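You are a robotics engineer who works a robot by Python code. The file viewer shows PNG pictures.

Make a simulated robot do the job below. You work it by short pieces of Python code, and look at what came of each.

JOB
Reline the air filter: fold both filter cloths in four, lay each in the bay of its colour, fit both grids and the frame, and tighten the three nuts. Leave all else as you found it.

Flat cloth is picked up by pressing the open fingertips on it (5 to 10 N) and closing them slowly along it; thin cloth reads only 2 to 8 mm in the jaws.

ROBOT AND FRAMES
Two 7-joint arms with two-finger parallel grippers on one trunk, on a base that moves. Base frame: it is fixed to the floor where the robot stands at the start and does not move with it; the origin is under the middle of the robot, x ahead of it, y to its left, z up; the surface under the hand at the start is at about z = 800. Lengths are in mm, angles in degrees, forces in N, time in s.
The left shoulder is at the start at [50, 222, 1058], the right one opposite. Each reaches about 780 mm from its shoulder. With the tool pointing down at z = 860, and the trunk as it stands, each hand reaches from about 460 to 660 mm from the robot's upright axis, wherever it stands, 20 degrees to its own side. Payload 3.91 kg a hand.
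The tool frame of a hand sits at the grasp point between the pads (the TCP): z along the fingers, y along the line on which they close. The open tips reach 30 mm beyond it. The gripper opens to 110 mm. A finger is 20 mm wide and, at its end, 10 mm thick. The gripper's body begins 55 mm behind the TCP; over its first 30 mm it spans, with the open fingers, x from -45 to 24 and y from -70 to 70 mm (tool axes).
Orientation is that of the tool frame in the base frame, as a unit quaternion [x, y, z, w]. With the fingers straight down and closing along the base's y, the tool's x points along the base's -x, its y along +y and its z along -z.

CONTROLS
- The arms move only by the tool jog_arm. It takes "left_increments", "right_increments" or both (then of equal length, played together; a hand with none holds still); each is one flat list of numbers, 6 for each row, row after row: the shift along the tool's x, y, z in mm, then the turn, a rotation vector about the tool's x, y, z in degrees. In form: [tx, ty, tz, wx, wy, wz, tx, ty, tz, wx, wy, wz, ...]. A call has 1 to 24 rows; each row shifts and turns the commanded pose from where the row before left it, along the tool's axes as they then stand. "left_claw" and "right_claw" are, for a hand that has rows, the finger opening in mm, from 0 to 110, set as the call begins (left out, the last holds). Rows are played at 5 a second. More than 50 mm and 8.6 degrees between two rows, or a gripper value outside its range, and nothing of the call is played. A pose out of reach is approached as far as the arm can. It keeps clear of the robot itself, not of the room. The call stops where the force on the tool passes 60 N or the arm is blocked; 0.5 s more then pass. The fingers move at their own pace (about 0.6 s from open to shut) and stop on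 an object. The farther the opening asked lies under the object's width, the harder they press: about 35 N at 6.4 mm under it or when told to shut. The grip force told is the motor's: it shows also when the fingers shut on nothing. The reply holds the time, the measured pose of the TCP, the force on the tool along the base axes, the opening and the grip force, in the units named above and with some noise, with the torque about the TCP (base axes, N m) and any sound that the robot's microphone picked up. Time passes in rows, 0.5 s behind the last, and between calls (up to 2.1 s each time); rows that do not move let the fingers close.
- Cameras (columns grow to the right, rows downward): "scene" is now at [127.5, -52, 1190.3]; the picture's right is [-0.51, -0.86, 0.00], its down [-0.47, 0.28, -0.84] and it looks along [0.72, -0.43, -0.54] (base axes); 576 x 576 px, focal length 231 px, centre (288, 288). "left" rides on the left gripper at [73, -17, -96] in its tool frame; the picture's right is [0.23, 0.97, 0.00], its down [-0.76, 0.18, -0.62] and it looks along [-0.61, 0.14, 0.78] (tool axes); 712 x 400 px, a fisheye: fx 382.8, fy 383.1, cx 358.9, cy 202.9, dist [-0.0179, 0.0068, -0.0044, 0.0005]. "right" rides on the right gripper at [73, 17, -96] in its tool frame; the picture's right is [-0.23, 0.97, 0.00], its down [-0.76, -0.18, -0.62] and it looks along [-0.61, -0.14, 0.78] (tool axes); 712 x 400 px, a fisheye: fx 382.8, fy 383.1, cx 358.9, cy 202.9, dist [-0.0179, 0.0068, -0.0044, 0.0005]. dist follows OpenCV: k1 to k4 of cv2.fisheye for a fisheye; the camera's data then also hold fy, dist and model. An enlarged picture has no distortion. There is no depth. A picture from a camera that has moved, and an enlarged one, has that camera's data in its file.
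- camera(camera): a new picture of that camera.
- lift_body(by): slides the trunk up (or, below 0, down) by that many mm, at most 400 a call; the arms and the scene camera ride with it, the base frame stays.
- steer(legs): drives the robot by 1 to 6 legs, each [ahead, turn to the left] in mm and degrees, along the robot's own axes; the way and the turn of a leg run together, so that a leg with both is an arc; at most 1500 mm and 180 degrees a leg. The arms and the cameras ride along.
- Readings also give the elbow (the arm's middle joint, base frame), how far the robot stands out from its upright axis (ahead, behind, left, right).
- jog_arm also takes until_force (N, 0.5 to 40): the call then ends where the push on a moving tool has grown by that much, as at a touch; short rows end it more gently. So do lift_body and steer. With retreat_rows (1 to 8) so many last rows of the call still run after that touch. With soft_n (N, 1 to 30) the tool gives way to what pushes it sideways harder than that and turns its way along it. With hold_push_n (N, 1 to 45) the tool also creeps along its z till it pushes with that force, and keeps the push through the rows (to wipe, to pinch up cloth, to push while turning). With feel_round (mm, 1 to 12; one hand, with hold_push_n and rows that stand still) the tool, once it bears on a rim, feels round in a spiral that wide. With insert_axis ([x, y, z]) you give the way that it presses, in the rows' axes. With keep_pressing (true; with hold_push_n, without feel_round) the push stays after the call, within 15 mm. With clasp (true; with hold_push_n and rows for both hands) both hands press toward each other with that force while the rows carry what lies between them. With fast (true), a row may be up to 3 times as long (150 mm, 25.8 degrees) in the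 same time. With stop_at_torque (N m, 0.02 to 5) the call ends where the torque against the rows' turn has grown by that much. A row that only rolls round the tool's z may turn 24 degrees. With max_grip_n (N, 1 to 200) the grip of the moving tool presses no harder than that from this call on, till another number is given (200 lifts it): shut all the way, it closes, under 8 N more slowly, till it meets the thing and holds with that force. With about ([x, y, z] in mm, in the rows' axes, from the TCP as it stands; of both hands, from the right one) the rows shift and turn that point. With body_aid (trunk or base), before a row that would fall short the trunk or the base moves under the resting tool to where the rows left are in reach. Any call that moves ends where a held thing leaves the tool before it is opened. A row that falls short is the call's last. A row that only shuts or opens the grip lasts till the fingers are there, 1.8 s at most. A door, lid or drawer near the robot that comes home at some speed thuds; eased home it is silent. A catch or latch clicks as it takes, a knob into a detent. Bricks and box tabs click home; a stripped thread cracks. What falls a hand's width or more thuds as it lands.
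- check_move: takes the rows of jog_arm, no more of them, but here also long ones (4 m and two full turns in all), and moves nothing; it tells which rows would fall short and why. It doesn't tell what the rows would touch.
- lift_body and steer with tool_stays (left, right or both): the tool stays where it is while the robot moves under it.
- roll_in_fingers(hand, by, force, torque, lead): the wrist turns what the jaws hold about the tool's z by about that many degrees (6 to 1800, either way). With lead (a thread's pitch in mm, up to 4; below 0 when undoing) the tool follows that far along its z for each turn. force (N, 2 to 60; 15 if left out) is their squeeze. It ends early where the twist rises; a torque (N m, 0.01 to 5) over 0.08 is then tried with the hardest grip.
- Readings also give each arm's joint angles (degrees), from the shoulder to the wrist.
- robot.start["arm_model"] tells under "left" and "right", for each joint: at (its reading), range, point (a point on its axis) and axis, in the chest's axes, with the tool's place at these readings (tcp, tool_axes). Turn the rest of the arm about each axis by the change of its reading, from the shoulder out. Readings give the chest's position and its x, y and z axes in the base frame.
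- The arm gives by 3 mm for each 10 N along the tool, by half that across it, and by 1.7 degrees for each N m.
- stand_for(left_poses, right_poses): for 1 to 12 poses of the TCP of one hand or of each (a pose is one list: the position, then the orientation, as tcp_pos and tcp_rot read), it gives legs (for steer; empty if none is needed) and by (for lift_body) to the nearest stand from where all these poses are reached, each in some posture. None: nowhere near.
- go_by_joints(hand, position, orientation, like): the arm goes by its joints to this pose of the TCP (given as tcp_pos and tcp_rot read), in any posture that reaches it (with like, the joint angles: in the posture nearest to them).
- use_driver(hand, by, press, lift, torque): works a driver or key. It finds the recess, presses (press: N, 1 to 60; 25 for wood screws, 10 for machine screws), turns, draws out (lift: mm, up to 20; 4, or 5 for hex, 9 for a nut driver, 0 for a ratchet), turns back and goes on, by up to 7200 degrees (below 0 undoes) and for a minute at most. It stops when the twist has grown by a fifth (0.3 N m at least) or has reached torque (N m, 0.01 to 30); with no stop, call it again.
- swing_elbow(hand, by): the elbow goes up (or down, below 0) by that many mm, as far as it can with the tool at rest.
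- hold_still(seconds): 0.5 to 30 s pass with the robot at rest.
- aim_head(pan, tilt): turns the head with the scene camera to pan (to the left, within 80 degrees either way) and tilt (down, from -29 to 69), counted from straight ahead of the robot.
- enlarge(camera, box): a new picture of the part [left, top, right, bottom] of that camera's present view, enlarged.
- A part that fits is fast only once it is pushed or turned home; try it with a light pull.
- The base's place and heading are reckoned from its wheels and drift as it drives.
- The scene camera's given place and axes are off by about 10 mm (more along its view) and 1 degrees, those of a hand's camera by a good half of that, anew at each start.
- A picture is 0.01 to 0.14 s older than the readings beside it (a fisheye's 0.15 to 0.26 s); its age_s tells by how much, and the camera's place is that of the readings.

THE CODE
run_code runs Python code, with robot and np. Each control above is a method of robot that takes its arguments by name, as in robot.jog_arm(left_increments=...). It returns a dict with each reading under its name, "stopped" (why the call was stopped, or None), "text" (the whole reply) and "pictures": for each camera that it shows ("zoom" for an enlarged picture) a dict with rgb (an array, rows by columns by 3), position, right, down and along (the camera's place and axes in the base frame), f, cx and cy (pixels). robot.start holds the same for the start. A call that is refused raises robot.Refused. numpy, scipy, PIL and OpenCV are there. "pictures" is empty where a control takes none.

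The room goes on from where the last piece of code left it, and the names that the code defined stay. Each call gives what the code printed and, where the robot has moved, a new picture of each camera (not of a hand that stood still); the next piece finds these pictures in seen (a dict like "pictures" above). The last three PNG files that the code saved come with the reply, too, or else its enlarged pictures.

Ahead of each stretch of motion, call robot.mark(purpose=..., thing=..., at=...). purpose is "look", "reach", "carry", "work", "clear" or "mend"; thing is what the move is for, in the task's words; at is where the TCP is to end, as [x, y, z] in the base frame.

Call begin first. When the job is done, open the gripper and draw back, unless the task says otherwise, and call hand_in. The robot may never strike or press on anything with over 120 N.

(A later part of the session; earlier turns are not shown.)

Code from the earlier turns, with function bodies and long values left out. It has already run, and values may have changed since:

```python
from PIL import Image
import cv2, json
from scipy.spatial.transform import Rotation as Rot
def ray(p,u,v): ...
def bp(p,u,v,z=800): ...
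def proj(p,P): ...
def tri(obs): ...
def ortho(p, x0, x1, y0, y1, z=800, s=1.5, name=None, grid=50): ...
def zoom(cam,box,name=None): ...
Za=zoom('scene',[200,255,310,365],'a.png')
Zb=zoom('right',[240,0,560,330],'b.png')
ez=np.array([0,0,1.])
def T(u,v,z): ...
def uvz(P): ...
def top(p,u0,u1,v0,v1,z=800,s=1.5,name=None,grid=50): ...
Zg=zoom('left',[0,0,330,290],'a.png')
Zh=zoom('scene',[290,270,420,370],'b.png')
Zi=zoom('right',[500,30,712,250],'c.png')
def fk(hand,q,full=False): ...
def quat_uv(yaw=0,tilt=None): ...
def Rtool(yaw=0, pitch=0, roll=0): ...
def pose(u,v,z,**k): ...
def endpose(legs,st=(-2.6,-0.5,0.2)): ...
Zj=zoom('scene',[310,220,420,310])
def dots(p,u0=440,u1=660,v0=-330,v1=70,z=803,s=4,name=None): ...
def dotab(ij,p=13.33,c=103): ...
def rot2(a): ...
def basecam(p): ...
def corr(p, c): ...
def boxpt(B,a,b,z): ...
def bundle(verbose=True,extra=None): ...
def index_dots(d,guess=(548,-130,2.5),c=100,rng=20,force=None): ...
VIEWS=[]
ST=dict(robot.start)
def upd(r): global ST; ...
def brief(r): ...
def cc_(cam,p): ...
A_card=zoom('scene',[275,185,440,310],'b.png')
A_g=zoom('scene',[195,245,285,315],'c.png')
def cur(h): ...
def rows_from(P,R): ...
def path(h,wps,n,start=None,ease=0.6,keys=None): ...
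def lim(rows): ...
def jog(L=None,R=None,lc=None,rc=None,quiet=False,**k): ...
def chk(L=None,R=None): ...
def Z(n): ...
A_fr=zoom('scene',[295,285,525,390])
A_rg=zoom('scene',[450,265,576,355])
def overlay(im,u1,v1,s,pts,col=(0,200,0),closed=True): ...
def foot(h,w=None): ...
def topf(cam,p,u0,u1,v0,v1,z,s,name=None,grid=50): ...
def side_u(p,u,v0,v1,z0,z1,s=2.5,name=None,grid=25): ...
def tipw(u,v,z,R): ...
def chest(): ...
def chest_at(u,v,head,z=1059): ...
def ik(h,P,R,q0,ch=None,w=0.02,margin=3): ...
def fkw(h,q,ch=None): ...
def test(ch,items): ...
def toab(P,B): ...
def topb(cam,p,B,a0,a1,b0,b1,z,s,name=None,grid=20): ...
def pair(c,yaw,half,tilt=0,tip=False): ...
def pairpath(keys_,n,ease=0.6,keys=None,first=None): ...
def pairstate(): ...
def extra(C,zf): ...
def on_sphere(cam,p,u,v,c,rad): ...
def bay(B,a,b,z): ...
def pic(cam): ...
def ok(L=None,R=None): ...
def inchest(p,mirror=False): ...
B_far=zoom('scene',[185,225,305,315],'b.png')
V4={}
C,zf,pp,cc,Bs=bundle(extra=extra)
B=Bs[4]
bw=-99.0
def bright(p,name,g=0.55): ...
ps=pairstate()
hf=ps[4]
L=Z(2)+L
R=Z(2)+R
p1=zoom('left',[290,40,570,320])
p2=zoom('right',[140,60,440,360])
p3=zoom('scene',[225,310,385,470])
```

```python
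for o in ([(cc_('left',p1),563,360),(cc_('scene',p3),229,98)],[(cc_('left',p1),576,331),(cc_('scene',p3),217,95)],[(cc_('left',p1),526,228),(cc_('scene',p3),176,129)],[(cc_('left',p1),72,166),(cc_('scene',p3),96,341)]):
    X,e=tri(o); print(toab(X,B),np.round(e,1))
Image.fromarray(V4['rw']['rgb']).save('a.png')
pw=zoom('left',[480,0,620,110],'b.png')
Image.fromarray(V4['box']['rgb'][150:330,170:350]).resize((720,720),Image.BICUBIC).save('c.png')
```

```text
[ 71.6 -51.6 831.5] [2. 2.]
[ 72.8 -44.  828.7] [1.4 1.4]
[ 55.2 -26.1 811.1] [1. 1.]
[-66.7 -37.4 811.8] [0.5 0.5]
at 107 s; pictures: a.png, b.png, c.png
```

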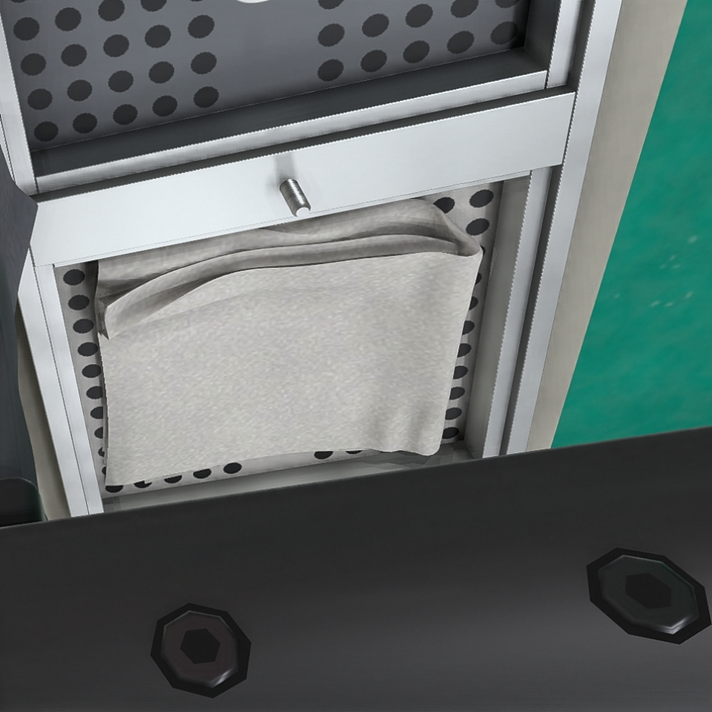

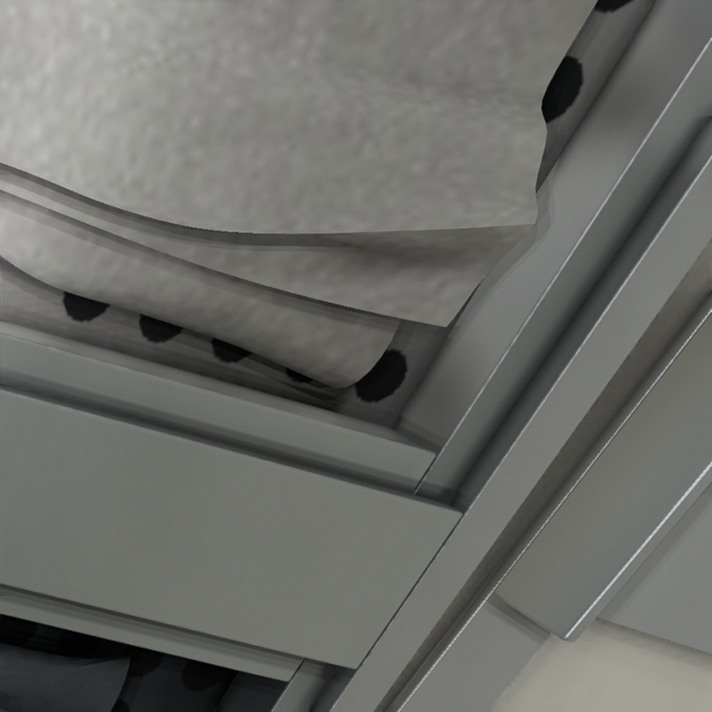

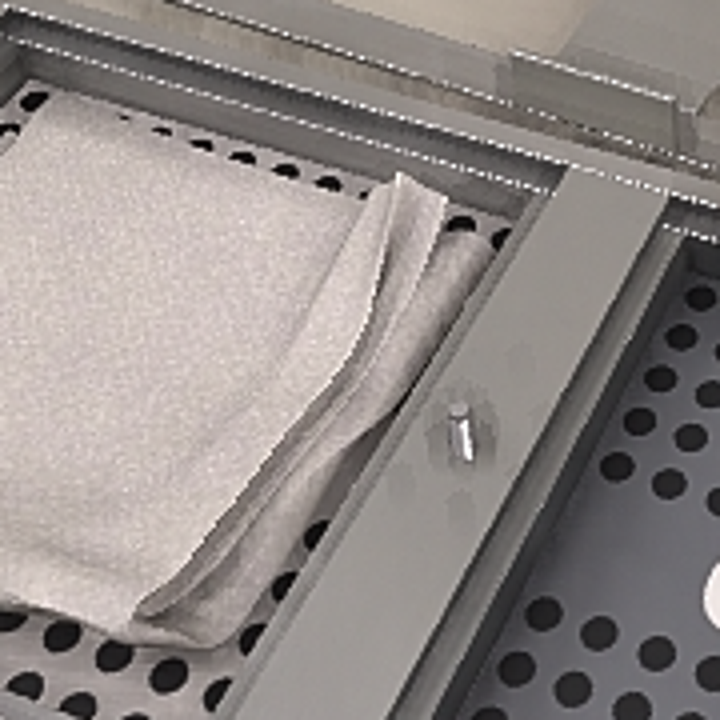

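```python
X,e=tri([(cc_('left',pw),535,224),(cc_('scene',V4['box']),269.5,193.8)]); print('white corner',toab(X,B),e)
X,e=tri([(cc_('left',pw),446,327),(cc_('scene',V4['box']),281.5,199.5)]); print('white corner2',toab(X,B),e)
def inbox(cam,p,st):
    """camera expressed in box coordinates (a,b,z)"""
    p=cc_(cam,p); Bq=Bs[st] if np.isscalar(st) else st
    M=np.stack([boxpt(Bq,1,0,0)-boxpt(Bq,0,0,0),boxpt(Bq,0,1,0)-boxpt(Bq,0,0,0),ez]); q=dict(p)
    q['position']=M@(p['position']-boxpt(Bq,0,0,0))
    for k in ('right','down','along'): q[k]=M@p[k]
    return q
f4=inbox('scene',V4['far'],4); f3=inbox('scene',B_far,3); f1=inbox('scene',A_rg,1); f0=inbox('scene',Zj,0)
obs={'nut1':[(f4,113,146),(f3,100,214),(f1,49,158),(f0,122,179)],
'nut2':[(f4,67,237),(f3,77,330),(f1,126,268),(f0,152,249)],
'nut3':[(f4,279,420),(f3,321,415),(f1,506,426),(f0,381,315)],
'knobtop':[(f4,370,241),(f3,352,213),(f1,362,214)],
'gNL':[(f4,211,305),(f3,244,336),(f1,291,314)],
'gFL':[(f4,212,168),(f3,208,198),(f1,129,163),(f0,192,178)],
'gFR':[(f4,485,228),(f3,443,167),(f1,387,181),(f0,382,171)],
'gNR':[(f4,548,395),(f3,517,290),(f0,485,256)]}
PB={}
for k,o in obs.items():
    X,e=tri(o); PB[k]=X; print(k,X,np.round(e,1),'now',uvz(boxpt(B,*X)))
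g1=inbox('scene',A_g,1)
print('left grid',[bp(g1,*px,805.5) for px in [(83,379),(454,389),(485,213)]],bp(g1,299,252,PB['knobtop'][2]))
Image.fromarray(V4['lg']['rgb']).save('a.png'); Image.fromarray(V4['lfr']['rgb']).save('b.png'); Image.fromarray(V4['rfr']['rgb']).save('c.png')
```

```text
white corner [ 66.6  51.7 828.3] [1.6899648558147058, 1.689964855814878]
white corner2 [ 64.7  37.5 826.7] [1.318132511302089, 1.3181325113023286]
nut1 [ 450.4 -264.5  816. ] [0.1 0.1 0.3 0.3] now [ 975.6 -376.3  816. ]
nut2 [ 323.6 -234.7  815.8] [0.2 0.3 0.3 0.5] now [ 847.8 -351.6  815.8]
nut3 [ 199.7 -340.2  816.5] [0.5 0.1 0.1 0.5] now [ 728.2 -462.   816.5]
knobtop [ 376.7 -413.   824.5] [0.9 0.5 0.5] now [ 907.9 -527.7  824.5]
gNL [ 302.  -322.3  802.4] [0.7 0.4 0.3] now [ 829.7 -440.1  802.4]
gFL [ 468.1 -336.7  803.8] [0.6 0.4 0.3 0.7] now [ 996.2 -447.8  803.8]
gFR [ 451.7 -504.4  804.5] [0.4 0.3 0.4 0.5] now [ 986.6 -616.   804.5]
gNR [ 292.7 -492.7  799.4] [1.8 1.1 1.9] now [ 827.2 -610.6  799.4]
left grid [array([353.6, 513.5, 805.5]), array([354.6, 345.5, 805.5]), array([522.5, 346.5, 805.5])] [441.1 430.9 824.5]
at 107 s; pictures: a.png, b.png, c.png
```

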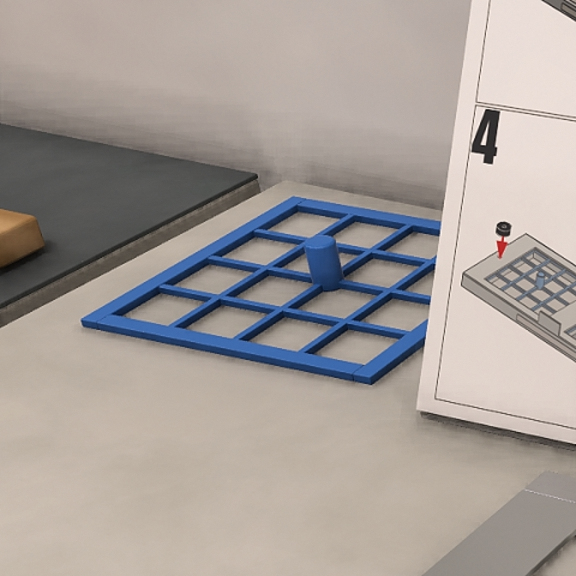

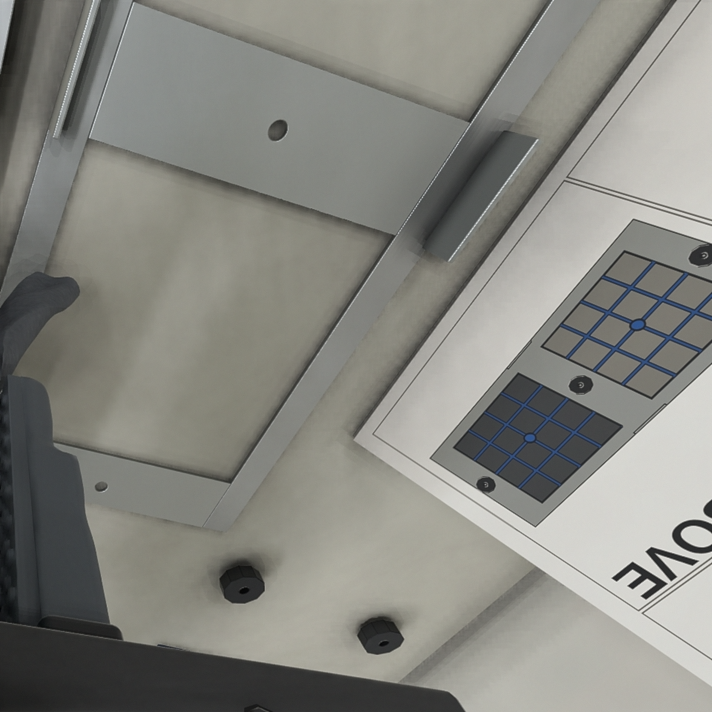

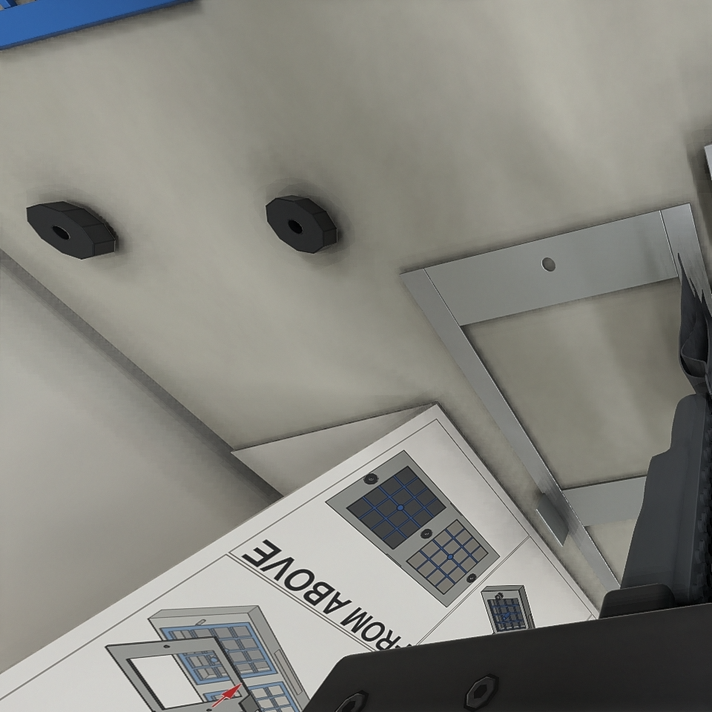

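```python
def bw_(a,b,z,yaw,pitch=0,roll=0,tip=True,Bq=None):
    Bq=B if Bq is None else Bq
    R_=Rot.from_euler('z',Bq[2],degrees=True)*Rtool(yaw,pitch=pitch,roll=roll)
    P=boxpt(Bq,a,b,z)
    if tip: P=P-R_.apply([0,0,30])
    return (tuple(uvz(P)),R_)
def tipab(h,Bq=None):
    P,R_=cur(h); return toab(P+R_.apply([0,0,30]),B if Bq is None else Bq)
L=path('left',[bw_(-10,-60,880,-90),bw_(50,-88,848,-90),bw_(58,-86,824,-90),bw_(58,-62,819,-90),bw_(58,-45,817,-90)],16,keys=[0,0.22,0.48,0.64,0.85,1],ease=0.3)
R=path('right',[bw_(0,-270,900,70),bw_(90,-420,920,25)],16,keys=[0,0.35,1],ease=0.3)
ok(L,R)
robot.mark(purpose='work',thing='grey filter cloth',at=list(T(*bw_(58,-45,817,-90)[0])))
r=jog(L,R,0,50)
print(tipab('left'))
p1=zoom('left',[250,30,480,260]); bright(p1,'a.png')
p3=zoom('scene',[225,300,385,460]); bright(p3,'c.png')
```

```text
[(16.0, 23.6, 0.1), (16.0, 20.7, 5.1)] every row is in reach
t=110.6 stop=None
 left uvz [ 574.5 -174.8  846.4] F [0.9 1.  0.4] w 0.0 g 0.2 q [ 84.  33. -88. 105.  85. -90. -22.]
 right uvz [ 623.8 -544.2  952.4] F [-0.1  0.5  0.8] w 49.9 g 0.0 q [  94.   60.  -80.  107.   95. -102.   27.]
 base uv [ 171.9 -322.1] head 6.7 chest z 1067.4
 > left joints allow a turn about the tool's z of: [150.0, -190.0] | right joints allow a turn about the tool's z of: [140.0, -200.0]
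[ 57.6 -47.2 816.4]
at 111 s; pictures: scene, right, left, a.png, c.png
```

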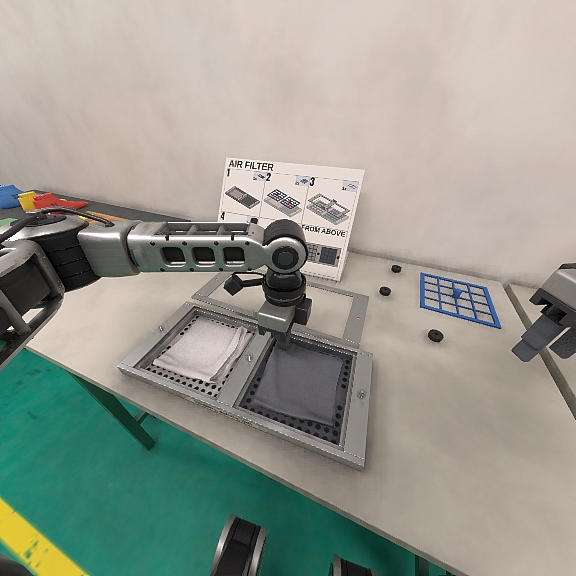

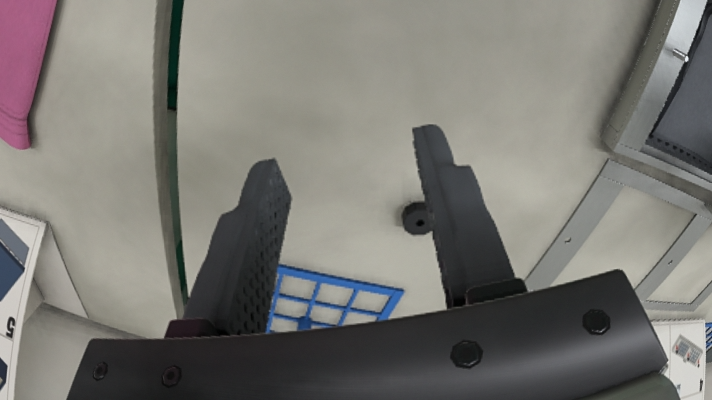

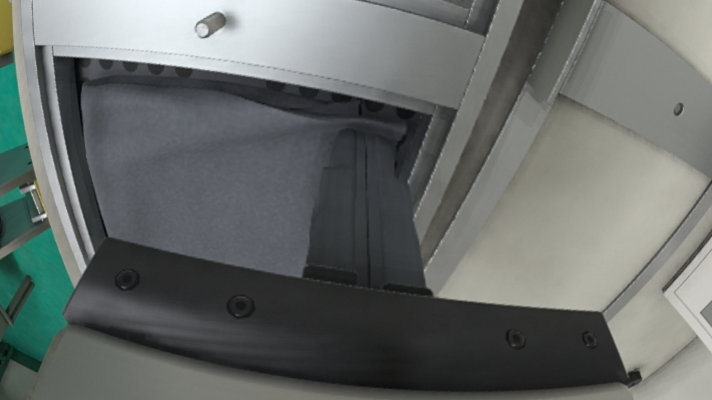

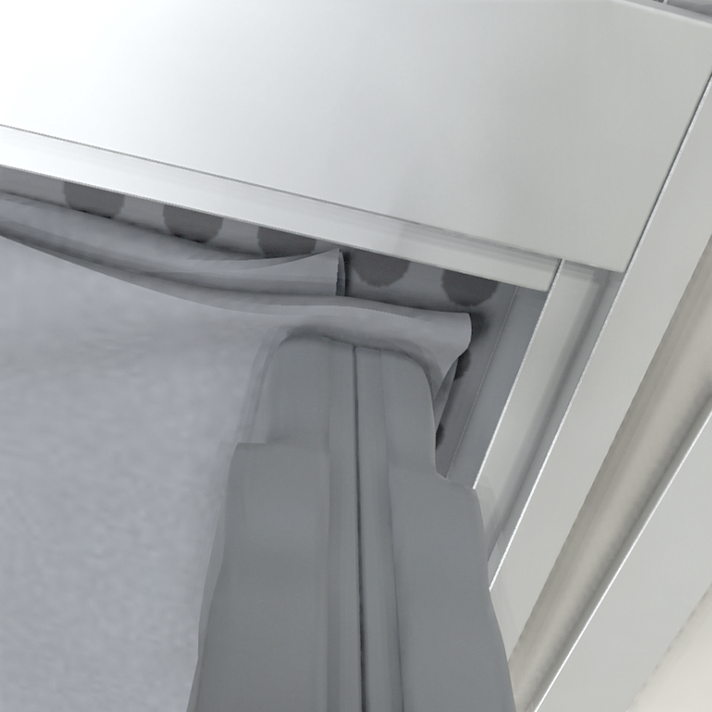

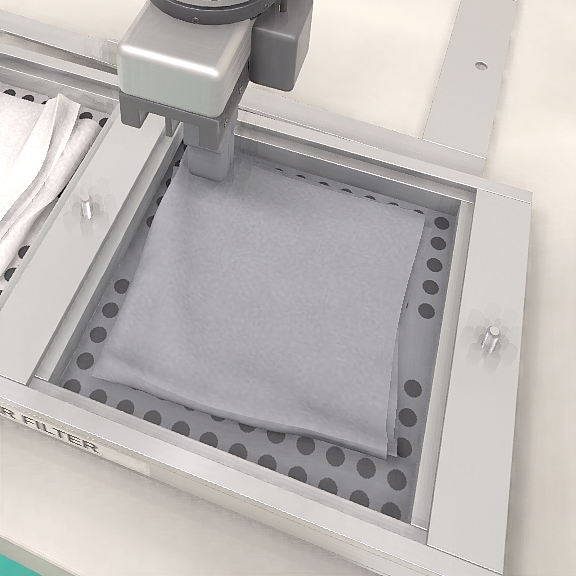

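```python
r=jog(Z(4),None,hold_push_n=3); print(tipab('left'))
robot.mark(purpose='reach',thing='white filter cloth',at=list(T(*bw_(56,70,850,-90)[0])))
L=path('left',[bw_(58,-45,842,-90),bw_(57,0,856,-90),bw_(56,72,850,-90)],7,ease=0.5); ok(L)
r=jog(L)
p1=zoom('left',[230,0,520,290]); bright(p1,'a.png')
p3=zoom('scene',[205,300,365,460]); bright(p3,'c.png',0.8)
```

```text
t=111.7 stop=None
 left uvz [ 574.  -174.3  841. ] F [ 0.   0.2 -0.6] w 0.0 g 0.1 q [ 83.  33. -89. 105.  84. -89. -23.]
 right uvz [ 623.9 -544.   952.5] F [-0.7  0.3  0.4] w 49.9 g 0.1 q [  94.   60.  -80.  107.   95. -102.   27.]
 base uv [ 171.9 -322.1] head 6.7 chest z 1067.4
 > left joints allow a turn about the tool's z of: [150.0, -190.0]
[ 57.1 -46.7 811. ]
[(7.0, 30.0, 0.1)] every row is in reach
t=113.6 stop=None
 left uvz [568.8 -54.8 882.5] F [ 0.8 -0.   0.2] w 0.0 g 0.0 q [ 88.  53. -86. 108.  90. -93. -39.]
 right uvz [ 623.9 -544.1  952.7] F [-0.1 -0.4  0.4] w 49.9 g 0.0 q [  94.   59.  -80.  106.   96. -102.   27.]
 base uv [ 171.9 -322.1] head 6.7 chest z 1065.4
 > left joints allow a turn about the tool's z of: [130.0, -210.0]
at 114 s; pictures: scene, left, a.png, c.png
```

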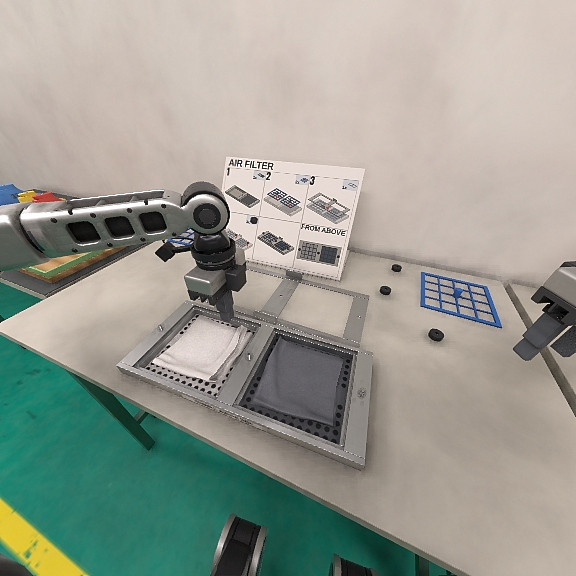

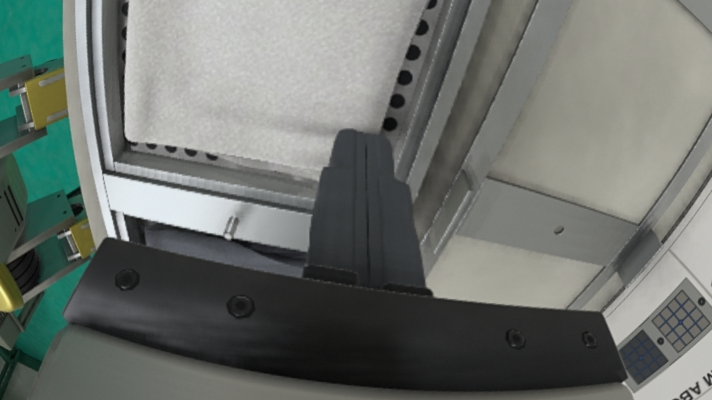

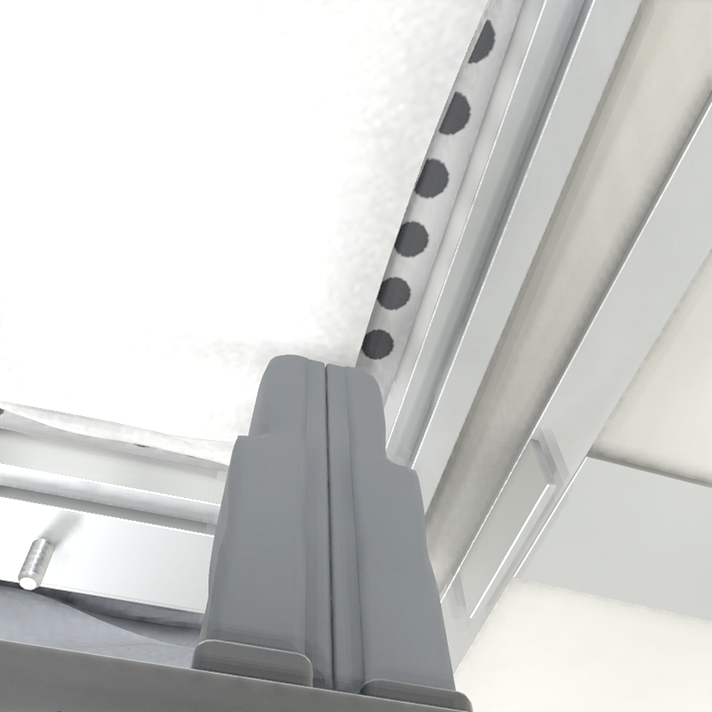

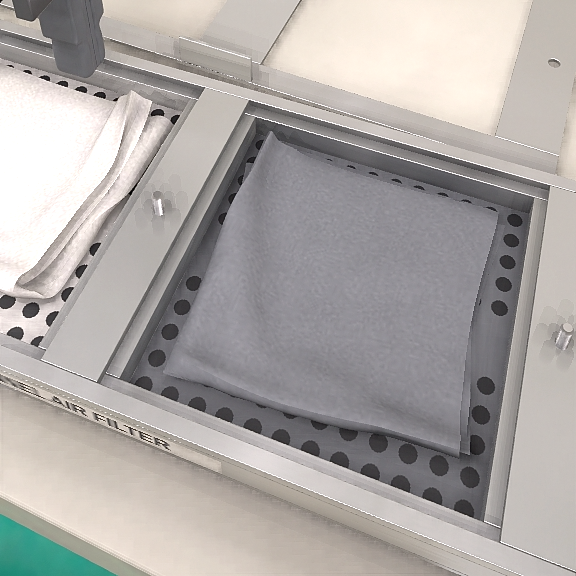

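```python
robot.mark(purpose='work',thing='white filter cloth',at=list(T(*bw_(56,46,812,-90)[0])))
L=path('left',[bw_(56,72,826,-90),bw_(56,58,819,-90),bw_(56,47,815,-90),bw_(56,45,812.5,-90)],8,ease=0.5,keys=[0,0.3,0.6,0.85,1])+Z(2); ok(L)
r=jog(L,until_force=4); print(tipab('left'))
robot.mark(purpose='clear',thing='white filter cloth',at=list(T(*bw_(-30,130,930,-60)[0])))
L=path('left',[bw_(56,45,845,-90),bw_(-30,130,930,-60)],9,ease=0.6); ok(L)
r=jog(L)
p3=zoom('scene',[130,290,380,480]); bright(p3,'c.png',0.9)
```

```text
[(10.0, 11.1, 0.1)] every row is in reach
t=116.6 stop=None
 left uvz [568.  -81.4 839.7] F [ 0.4 -0.2  0.1] w 0.0 g 0.0 q [ 83.  48. -88. 109.  84. -89. -34.]
 right uvz [ 623.9 -544.   952.5] F [0.3 0.7 0.5] w 49.9 g 0.0 q [  94.   59.  -80.  106.   96. -102.   27.]
 base uv [ 171.9 -322.1] head 6.7 chest z 1065.4
 > left joints allow a turn about the tool's z of: [130.0, -210.0]
[ 55.   46.5 809.7]
[(9.0, 28.1, 5.4)] every row is in reach
t=118.8 stop=None
 left uvz [479.6  -4.1 961.1] F [-0.4  0.1  0.6] w 0.0 g 0.0 q [  97.   70.  -77.  123.  103. -105.  -10.]
 right uvz [ 623.8 -544.2  952.5] F [-0.2 -0.2  0.7] w 49.9 g 0.1 q [  96.   59.  -81.  106.   97. -103.   27.]
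 base uv [ 171.9 -322.1] head 6.7 chest z 1054.2
 > left joints allow a turn about the tool's z of: [160.0, -180.0]
at 119 s; pictures: scene, left, c.png
```

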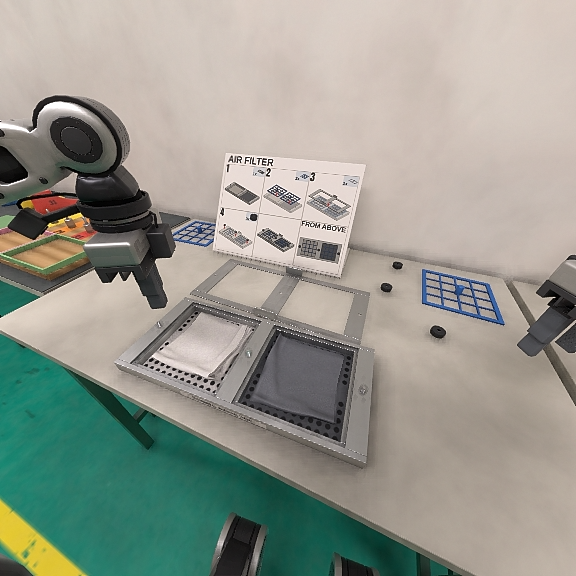

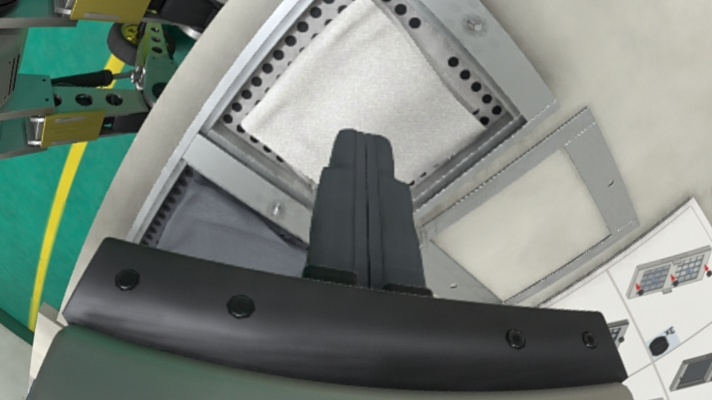

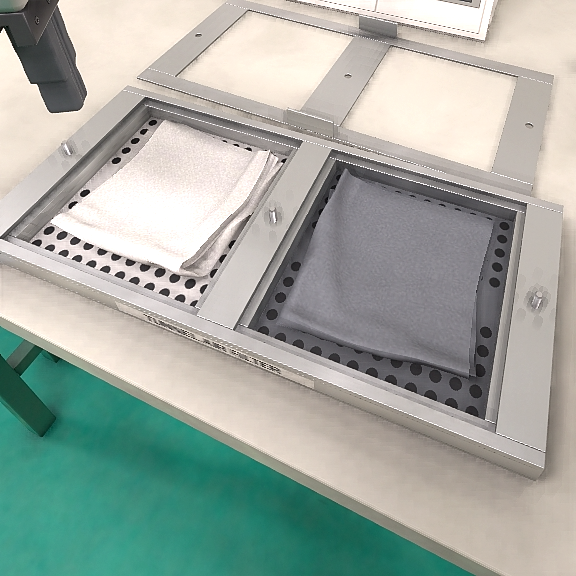

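```python
E4=zoom('scene',[110,250,390,490])
vl2=[v for v in VIEWS if v[4]==2 and v[0]=='left'][0][1]; vr2=[v for v in VIEWS if v[4]==2 and v[0]=='right'][0][1]
l2=inbox('left',vl2,2); r2=inbox('right',vr2,2); b0=inbox('right',Zb,0); h0=inbox('scene',Zh,0); g0=inbox('left',Zg,0); i0=inbox('right',Zi,0); a0=inbox('scene',Za,0)
s4=inbox('scene',V4['box'],4); lf=inbox('left',V4['lfr'],4); rf=inbox('right',V4['rfr'],4); rw=inbox('right',V4['rw'],4); fr1=inbox('scene',A_fr,1); cd=inbox('scene',A_card,1)
obs={'studL top':[(l2,379,192),(i0,439,461),(a0,91,384),(s4,101,194)],
'studM top':[(r2,261,139),(h0,65,270),(a0,549,318),(rw,303,212),(s4,284,251)],
'studR top':[(b0,89,321),(h0,400,221),(s4,519,330)],
'W recess FL':[(l2,612,306),(s4,172,153)],
'W recess NL':[(l2,38,152),(i0,527,268)],
'W recess FR':[(r2,25,259),(a0,474,235),(rw,36,265),(s4,312,192)],
'W recess NR':[(r2,622,105),(i0,129,239),(g0,339,171),(rw,562,164)],
'G recess NL':[(b0,583,122),(g0,275,139),(rw,576,91),(h0,143,399)],
'G recess NR':[(b0,117,88),(h0,460,345)],
'G recess FL':[(b0,468,475),(g0,289,399),(h0,47,194)],
'G recess FR':[(b0,136,459),(h0,303,161)],
'W ledge FR':[(r2,58,255),(rw,53,264)],
'holeM':[(lf,278,130),(a0,412,146),(b0,457,602),(fr1,257,282)],
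'holeR':[(lf,101,486),(rf,548,264),(b0,157,581),(h0,213,101),(fr1,477,296)],
'holeL':[(fr1,45,269),(s4,219,96)],
'far tab TL':[(lf,538,140),(fr1,207,205),(a0,354,49)],
'far tab TR':[(lf,450,260),(fr1,255,208),(a0,427,45)],
'near tab TR':[(lf,56,136),(fr1,336,350),(a0,484,200)],
'near tab TL':[(fr1,268,345),(a0,393,209)],
'frame FR':[(lf,220,530),(rf,401,272),(fr1,436,232)],
'card BR':[(lf,357,440),(rf,437,404),(cd,541,486)],
'card TL':[(cd,26,93),(inbox('scene',V4['full']['scene'],4),226,156)],
}
for k,o in obs.items():
    X,e=tri(o); PB[k]=X; print(k,X,np.round(e,1))
```

```text
studL top [ -0.7 199.  839.3] [1.3 1.3 0.5 1.2]
studM top [ -0.3   0.6 839.9] [0.3 1.1 1.  1.8 0.5]
studR top [  -1.3 -198.6  840.3] [1.1 0.1 1.2]
W recess FL [ 86.3 185.9 823.9] [1.3 1.3]
W recess NL [-85.2 185.  825.7] [0.7 0.7]
W recess FR [ 84.4  13.7 826.4] [0.8 0.8 1.4 0.9]
W recess NR [-85.5  14.7 825.9] [0.9 0.6 0.3 1.5]
G recess NL [-84.8 -13.5 826. ] [1.7 0.6 1.3 0.3]
G recess NR [ -85.2 -184.6  826.1] [0.3 0.3]
G recess FL [ 82.6 -13.6 827.2] [0.5 1.1 1. ]
G recess FR [  82.4 -184.4  828.6] [0. 0.]
W ledge FR [ 78.4  16.6 823.2] [2.1 2.1]
holeM [212.   19.3 804. ] [0.5 0.2 0.4 0.1]
holeR [ 203.2 -178.9  804.4] [0.  1.2 0.1 0.4 0.7]
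holeL [221.1 218.  803.5] [0.1 0.1]
far tab TL [308.3  39.7 821.5] [1.1 1.7 1.7]
far tab TR [305.5  -9.2 821.5] [0.5 0.9 0.9]
near tab TR [119.   -1.7 823.6] [0.8 1.3 0.6]
near tab TL [122.8  48.  821.8] [0.3 0.3]
frame FR [ 291.7 -196.4  806.2] [1.8 0.9 1. ]
card BR [ 330.8 -111.4  809.8] [0.9 1.  0.8]
card TL [ 486.1  305.3 1063.9] [0.9 0.9]
at 119 s; pictures: 229_zoom.png
```

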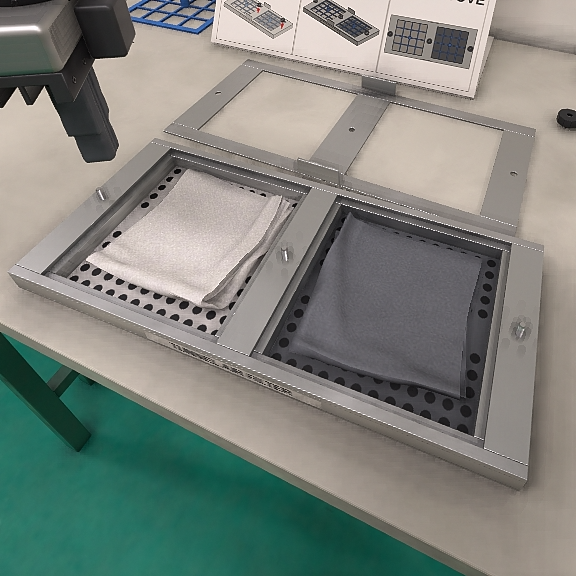

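```python
robot.mark(purpose='reach',thing='grid for the grey bay',at=list(T(*bw_(377,-413,850,-5)[0])))
r=upd(robot.steer(legs=[[0,32]],tool_stays='right')); brief(r)
R=path('right',[bw_(260,-415,915,5),bw_(372,-413,850,-5)],12); ok(None,R)
r=jog(None,R,None,44)
```

```text
t=124.1 stop=None
 left uvz [260.8 113.  963.7] F [-0.4 -0.   0.2] w 0.0 g 0.0 q [  96.   70.  -76.  123.  103. -105.  -10.]
 right uvz [ 624.3 -540.2  951.9] F [ 0.2 -0.2 -0.3] w 49.9 g 0.0 q [  95.  115.  -74.  127.  101. -107.   24.]
 base uv [ 174.4 -321.8] head 39.3 chest z 1054.2
[(12.0, 31.6, 4.2)] every row is in reach
t=126.9 stop=None
 left uvz [260.6 112.9 963.7] F [-0.1 -1.1 -0.7] w 0.0 g 0.0 q [  97.   70.  -78.  123.  102. -105.  -10.]
 right uvz [ 905.4 -525.7  878.3] F [-0.4  0.5  0.6] w 43.8 g 0.1 q [ 80.  67. -69.  45.  78. -96.  18.]
 base uv [ 174.4 -321.8] head 39.3 chest z 1058.5
 > right joints allow a turn about the tool's z of: [150.0, -190.0]
at 127 s; pictures: scene, right, left
```

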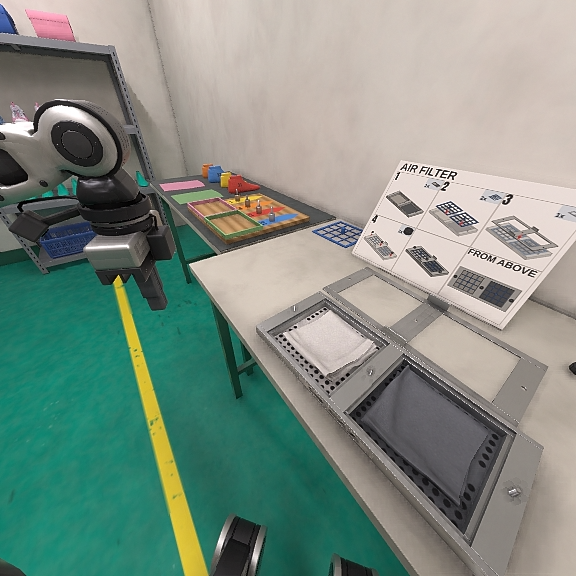

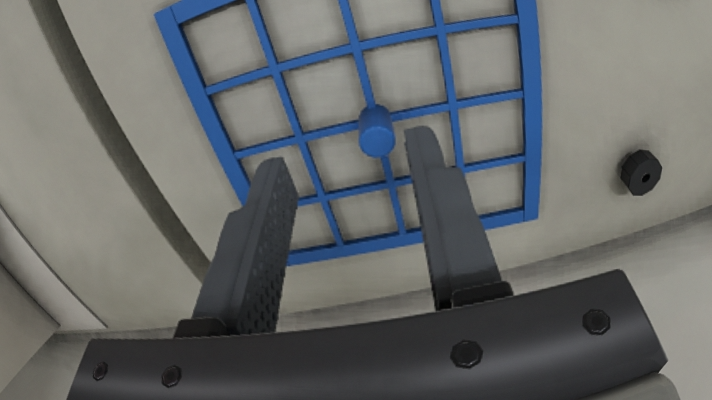

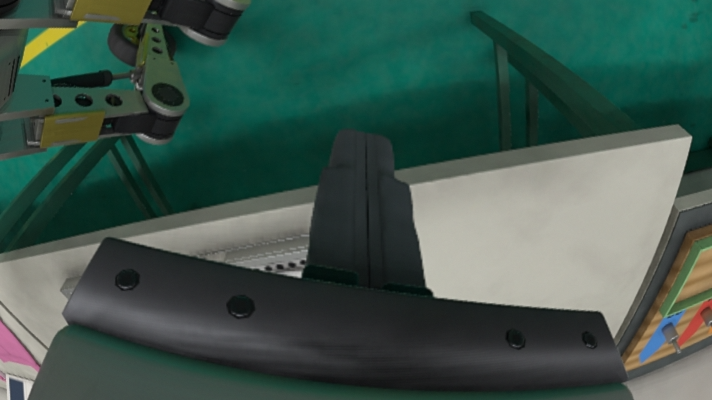

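```python
def sq(ca,cb,h,hb=None): 
    hb=h if hb is None else hb
    return [(ca-h,cb-hb),(ca-h,cb+hb),(ca+h,cb+hb),(ca+h,cb-hb)]
def circ(ca,cb,r): return [(ca+r*np.cos(t),cb+r*np.sin(t)) for t in np.linspace(0,2*np.pi,32)]
def ov(im,a1,b1,s,pts,col=(255,0,0),closed=True):
    q=np.array([[(b1-p[1])*s,(a1-p[0])*s] for p in pts]); cv2.polylines(im,[np.round(q*16).astype(np.int32)],closed,col,1,cv2.LINE_AA,4)
Kz=zoom('right',[140,0,560,290])
im=topb('right',Kz,B,280,480,-515,-310,804.5,4); ov(im,480,-310,4,circ(377,-413,9)); Image.fromarray(im).save('a.png')
im=topb('right',Kz,B,350,410,-440,-380,824.5,10,grid=5); Image.fromarray(im).save('b.png')
S5a=zoom('scene',[245,280,415,450]); S5b=zoom('scene',[335,340,560,565])
a=topb('scene',S5a,B,-110,110,-10,230,826,2.6); b=topb('scene',S5b,B,-110,110,-230,-10,826,2.6)
Image.fromarray(np.hstack([a,b])).save('c.png')
print(tipab('right'))
```

```text
[ 374.2 -411.   848.3]
at 127 s; pictures: a.png, b.png, c.png
```

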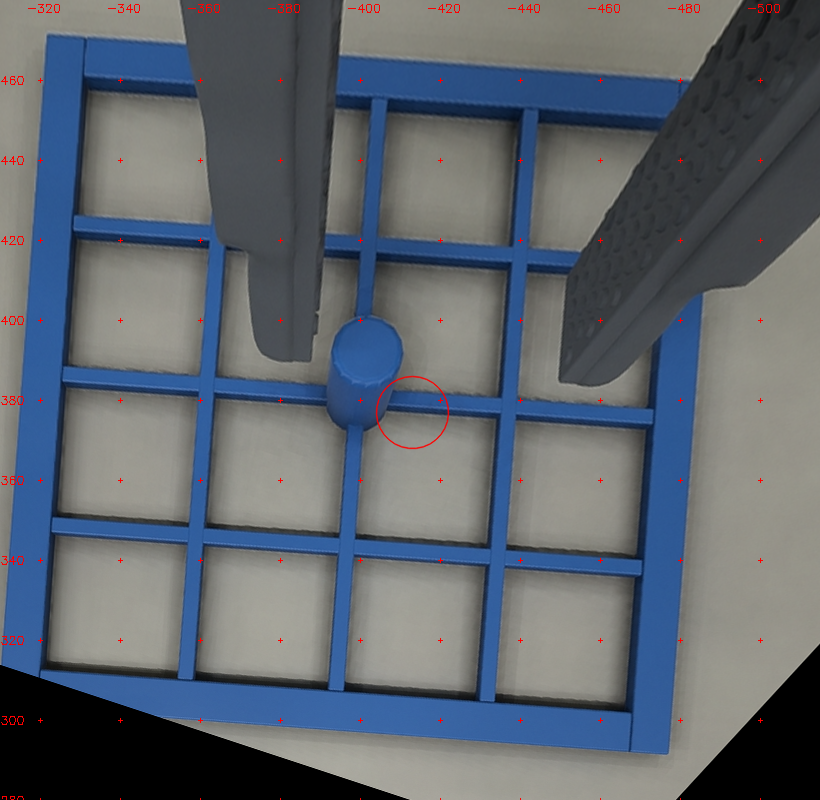

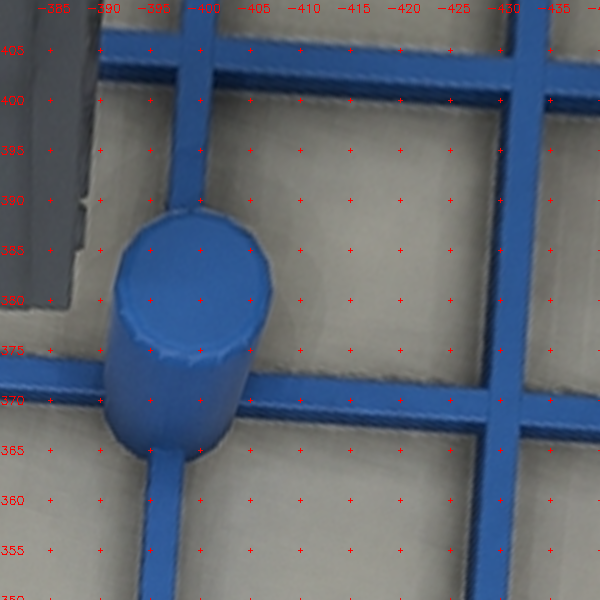

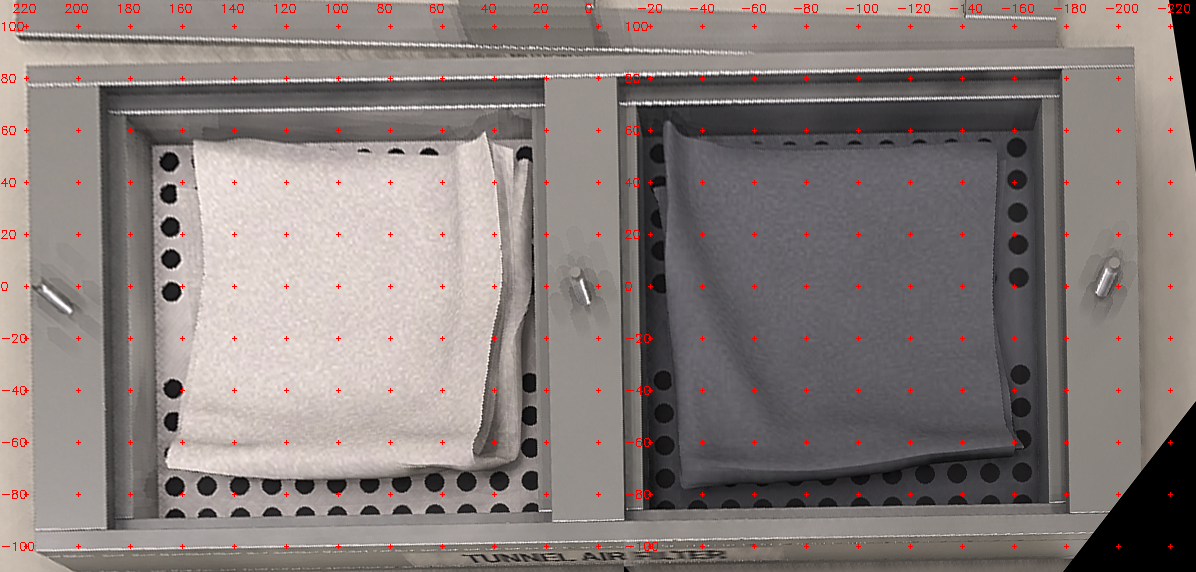

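```python
B4=B.copy()
def moved(Bq,da,db,dy): 
    c=uvz(boxpt(Bq,da,db,0)); return np.array([c[0],c[1],Bq[2]+dy])
B=moved(B4,-5.2,5.0,1.0); print(B)
w=bw_(381.3,-399.3,808.5,-4.2,Bq=B4)
R=path('right',[bw_(381,-400,830,-4.2,Bq=B4),w],6); ok(None,R)
robot.mark(purpose='reach',thing='grid for the grey bay',at=list(T(*w[0])))
r=jog(None,R,None,36,until_force=6); print(tipab('right',B4))
r=jog(None,Z(5),None,0,max_grip_n=30); print(tipab('right',B4))
def toolview(h,p,z,x0,x1,y0,y1,s,name=None,grid=20,pose_=None):
    """view of the plane at tool z, picture up = tool -x, picture left = tool +y"""
    P,R_=pose_ or cur(h); p=cc_(h,p)
    X,Y=np.meshgrid(np.arange(x0,x1,1/s),np.arange(y1,y0,-1/s),indexing='ij')
    W=P+R_.apply(np.stack([X,Y,np.full_like(X,z)],-1).reshape(-1,3)); uv=proj(p,W).reshape(*X.shape,2).astype(np.float32)
    im=np.ascontiguousarray(cv2.remap(p['rgb'],uv[...,0],uv[...,1],cv2.INTER_CUBIC))
    if grid:
        for x in range(int(np.ceil(x0/grid))*grid,int(x1),grid):
            r_=int(round((x-x0)*s)); cv2.putText(im,str(x),(0,r_+4),0,0.4,(255,0,0),1)
            for y in range(int(np.ceil(y0/grid))*grid,int(y1),grid): cv2.drawMarker(im,(int(round((y1-y)*s)),r_),(255,0,0),cv2.MARKER_CROSS,5,1)
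        for y in range(int(np.ceil(y0/grid))*grid,int(y1),grid): cv2.putText(im,str(y),(int(round((y1-y)*s))-14,12),0,0.4,(255,0,0),1)
    if name: Image.fromarray(im).save(name)
    return im
```

```text
[ 509.7 -125.2    3.3]
[(6.0, 9.0, 0.2)] every row is in reach
t=129.1 stop=None
 left uvz [260.7 113.  963.7] F [-0.2  0.   0.3] w 0.0 g 0.1 q [  97.   70.  -78.  123.  102. -105.  -10.]
 right uvz [ 910.4 -514.8  839. ] F [ 0.3  0.6 -0.4] w 35.7 g 0.0 q [ 75.  64. -68.  42.  80. -91.  18.]
 base uv [ 174.4 -321.8] head 39.3 chest z 1058.5
 > right joints allow a turn about the tool's z of: [150.0, -190.0]
[ 379.7 -400.1  809. ]
t=130.8 stop=None
 left uvz [260.6 112.9 963.7] F [ 0.  -0.3  0.3] w 0.0 g 0.0 q [  97.   70.  -78.  123.  102. -105.  -10.]
 right uvz [ 910.3 -515.   839. ] F [-0.7  0.2  0.5] w 14.7 g 29.5 q [ 75.  64. -68.  42.  80. -91.  18.]
 base uv [ 174.4 -321.8] head 39.3 chest z 1058.5
 > right joints allow a turn about the tool's z of: [150.0, -190.0]
[ 379.6 -400.3  809. ]
at 131 s; pictures: scene, right
```

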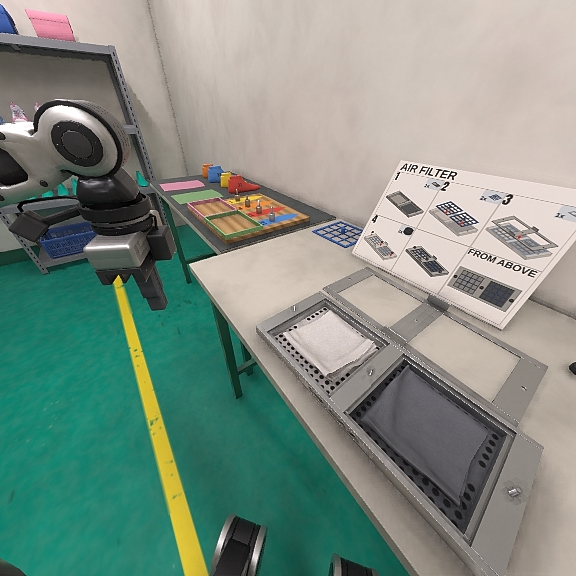

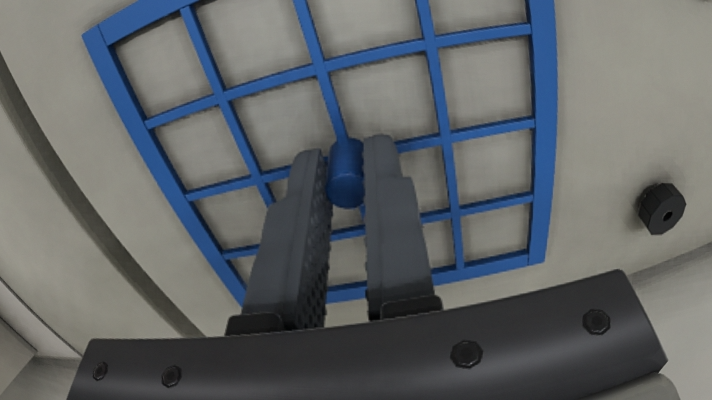

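```python
R=path('right',[bw_(372,-408,850,-5),bw_(200,-275,890,-3),bw_(12,-108,868,0),bw_(-1.5,-100.5,843,0)],20,keys=[0,0.14,0.5,0.87,1]); ok(None,R)
robot.mark(purpose='carry',thing='grid for the grey bay',at=list(T(*bw_(0,-99.5,843,0)[0])))
r=jog(None,R); print(tipab('right'))
Kz=zoom('right',[60,0,600,330])
zg=ST['right_tcp_pos'][2]-34.5
a=topb('right',Kz,B,-100,105,-205,5,zg,3.2); b=topb('right',Kz,B,-100,105,-205,5,826,3.2)
ov(a,105,5,3.2,sq(0,-99.5,84)); ov(b,105,5,3.2,sq(0,-99.5,85.5))
Image.fromarray(np.hstack([a,b])).save('a.png')
```

```text
[(20.0, 54.7, 0.5)] every row is in reach
Traceback (most recent call last):
  File "code74", line 4, in <module>
    r=jog(None,R); print(tipab('right'))
  File "code16", line 31, in jog
    r=upd(robot.jog_arm(**a,**k))
          ~~~~~~~~~~~~~^^^^^^^^^
Refused: row 9 steps farther than a row can; nothing moved
at 131 s; pictures: scene
```

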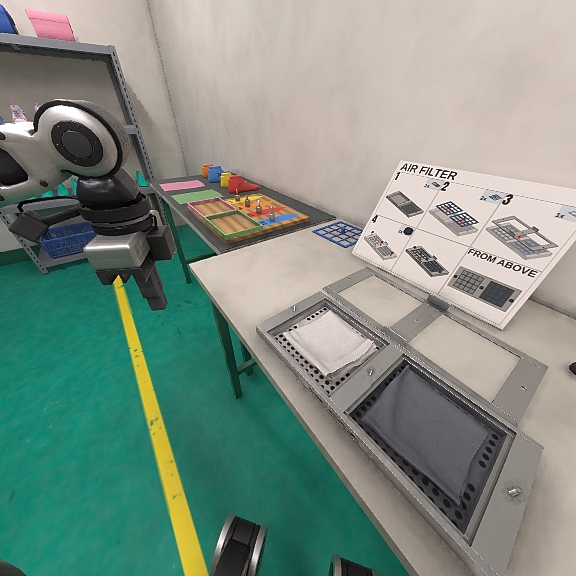

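```python
def ok(L=None,R=None):
    a={}
    if L is not None: a['left_increments']=L
    if R is not None: a['right_increments']=R
    t=robot.check_move(**a)['text']; good=t.startswith('every row is in reach')
    lm=[tuple(map(float,lim(x))) for x in (L,R) if x is not None]
    print(lm,t); assert good and all(l[1]<=50 and l[2]<=8.6 for l in lm)
R=path('right',[bw_(372,-408,850,-5),bw_(200,-275,890,-3),bw_(12,-108,868,0),bw_(-1.5,-100.5,843,0)],23,keys=[0,0.12,0.5,0.89,1],ease=0.5); ok(None,R)
r=jog(None,R); print(tipab('right'))
Kz=zoom('right',[60,0,600,330])
zg=ST['right_tcp_pos'][2]-34.5
a=topb('right',Kz,B,-100,105,-205,5,zg,3.2); b=topb('right',Kz,B,-100,105,-205,5,826,3.2)
ov(a,105,5,3.2,sq(0,-99.5,84)); ov(b,105,5,3.2,sq(0,-99.5,85.5))
Image.fromarray(np.hstack([a,b])).save('a.png')
```

```text
[(23.0, 42.8, 0.4)] every row is in reach
t=135.9 stop=None
 left uvz [260.7 113.  963.8] F [ 0.8  0.6 -0.2] w 0.0 g 0.0 q [  97.   70.  -78.  123.  103. -105.  -10.]
 right uvz [ 514.2 -228.1  872.6] F [ 0.3 -1.1 -0.2] w 14.7 g 29.4 q [ 79.  46. -76. 130.  88. -99. 118.]
 base uv [ 174.4 -321.8] head 39.3 chest z 1055.4
 > right joints allow a turn about the tool's z of: [50.0, -290.0]
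[  -1.2 -102.9  842.6]
at 136 s; pictures: scene, right, a.png
```

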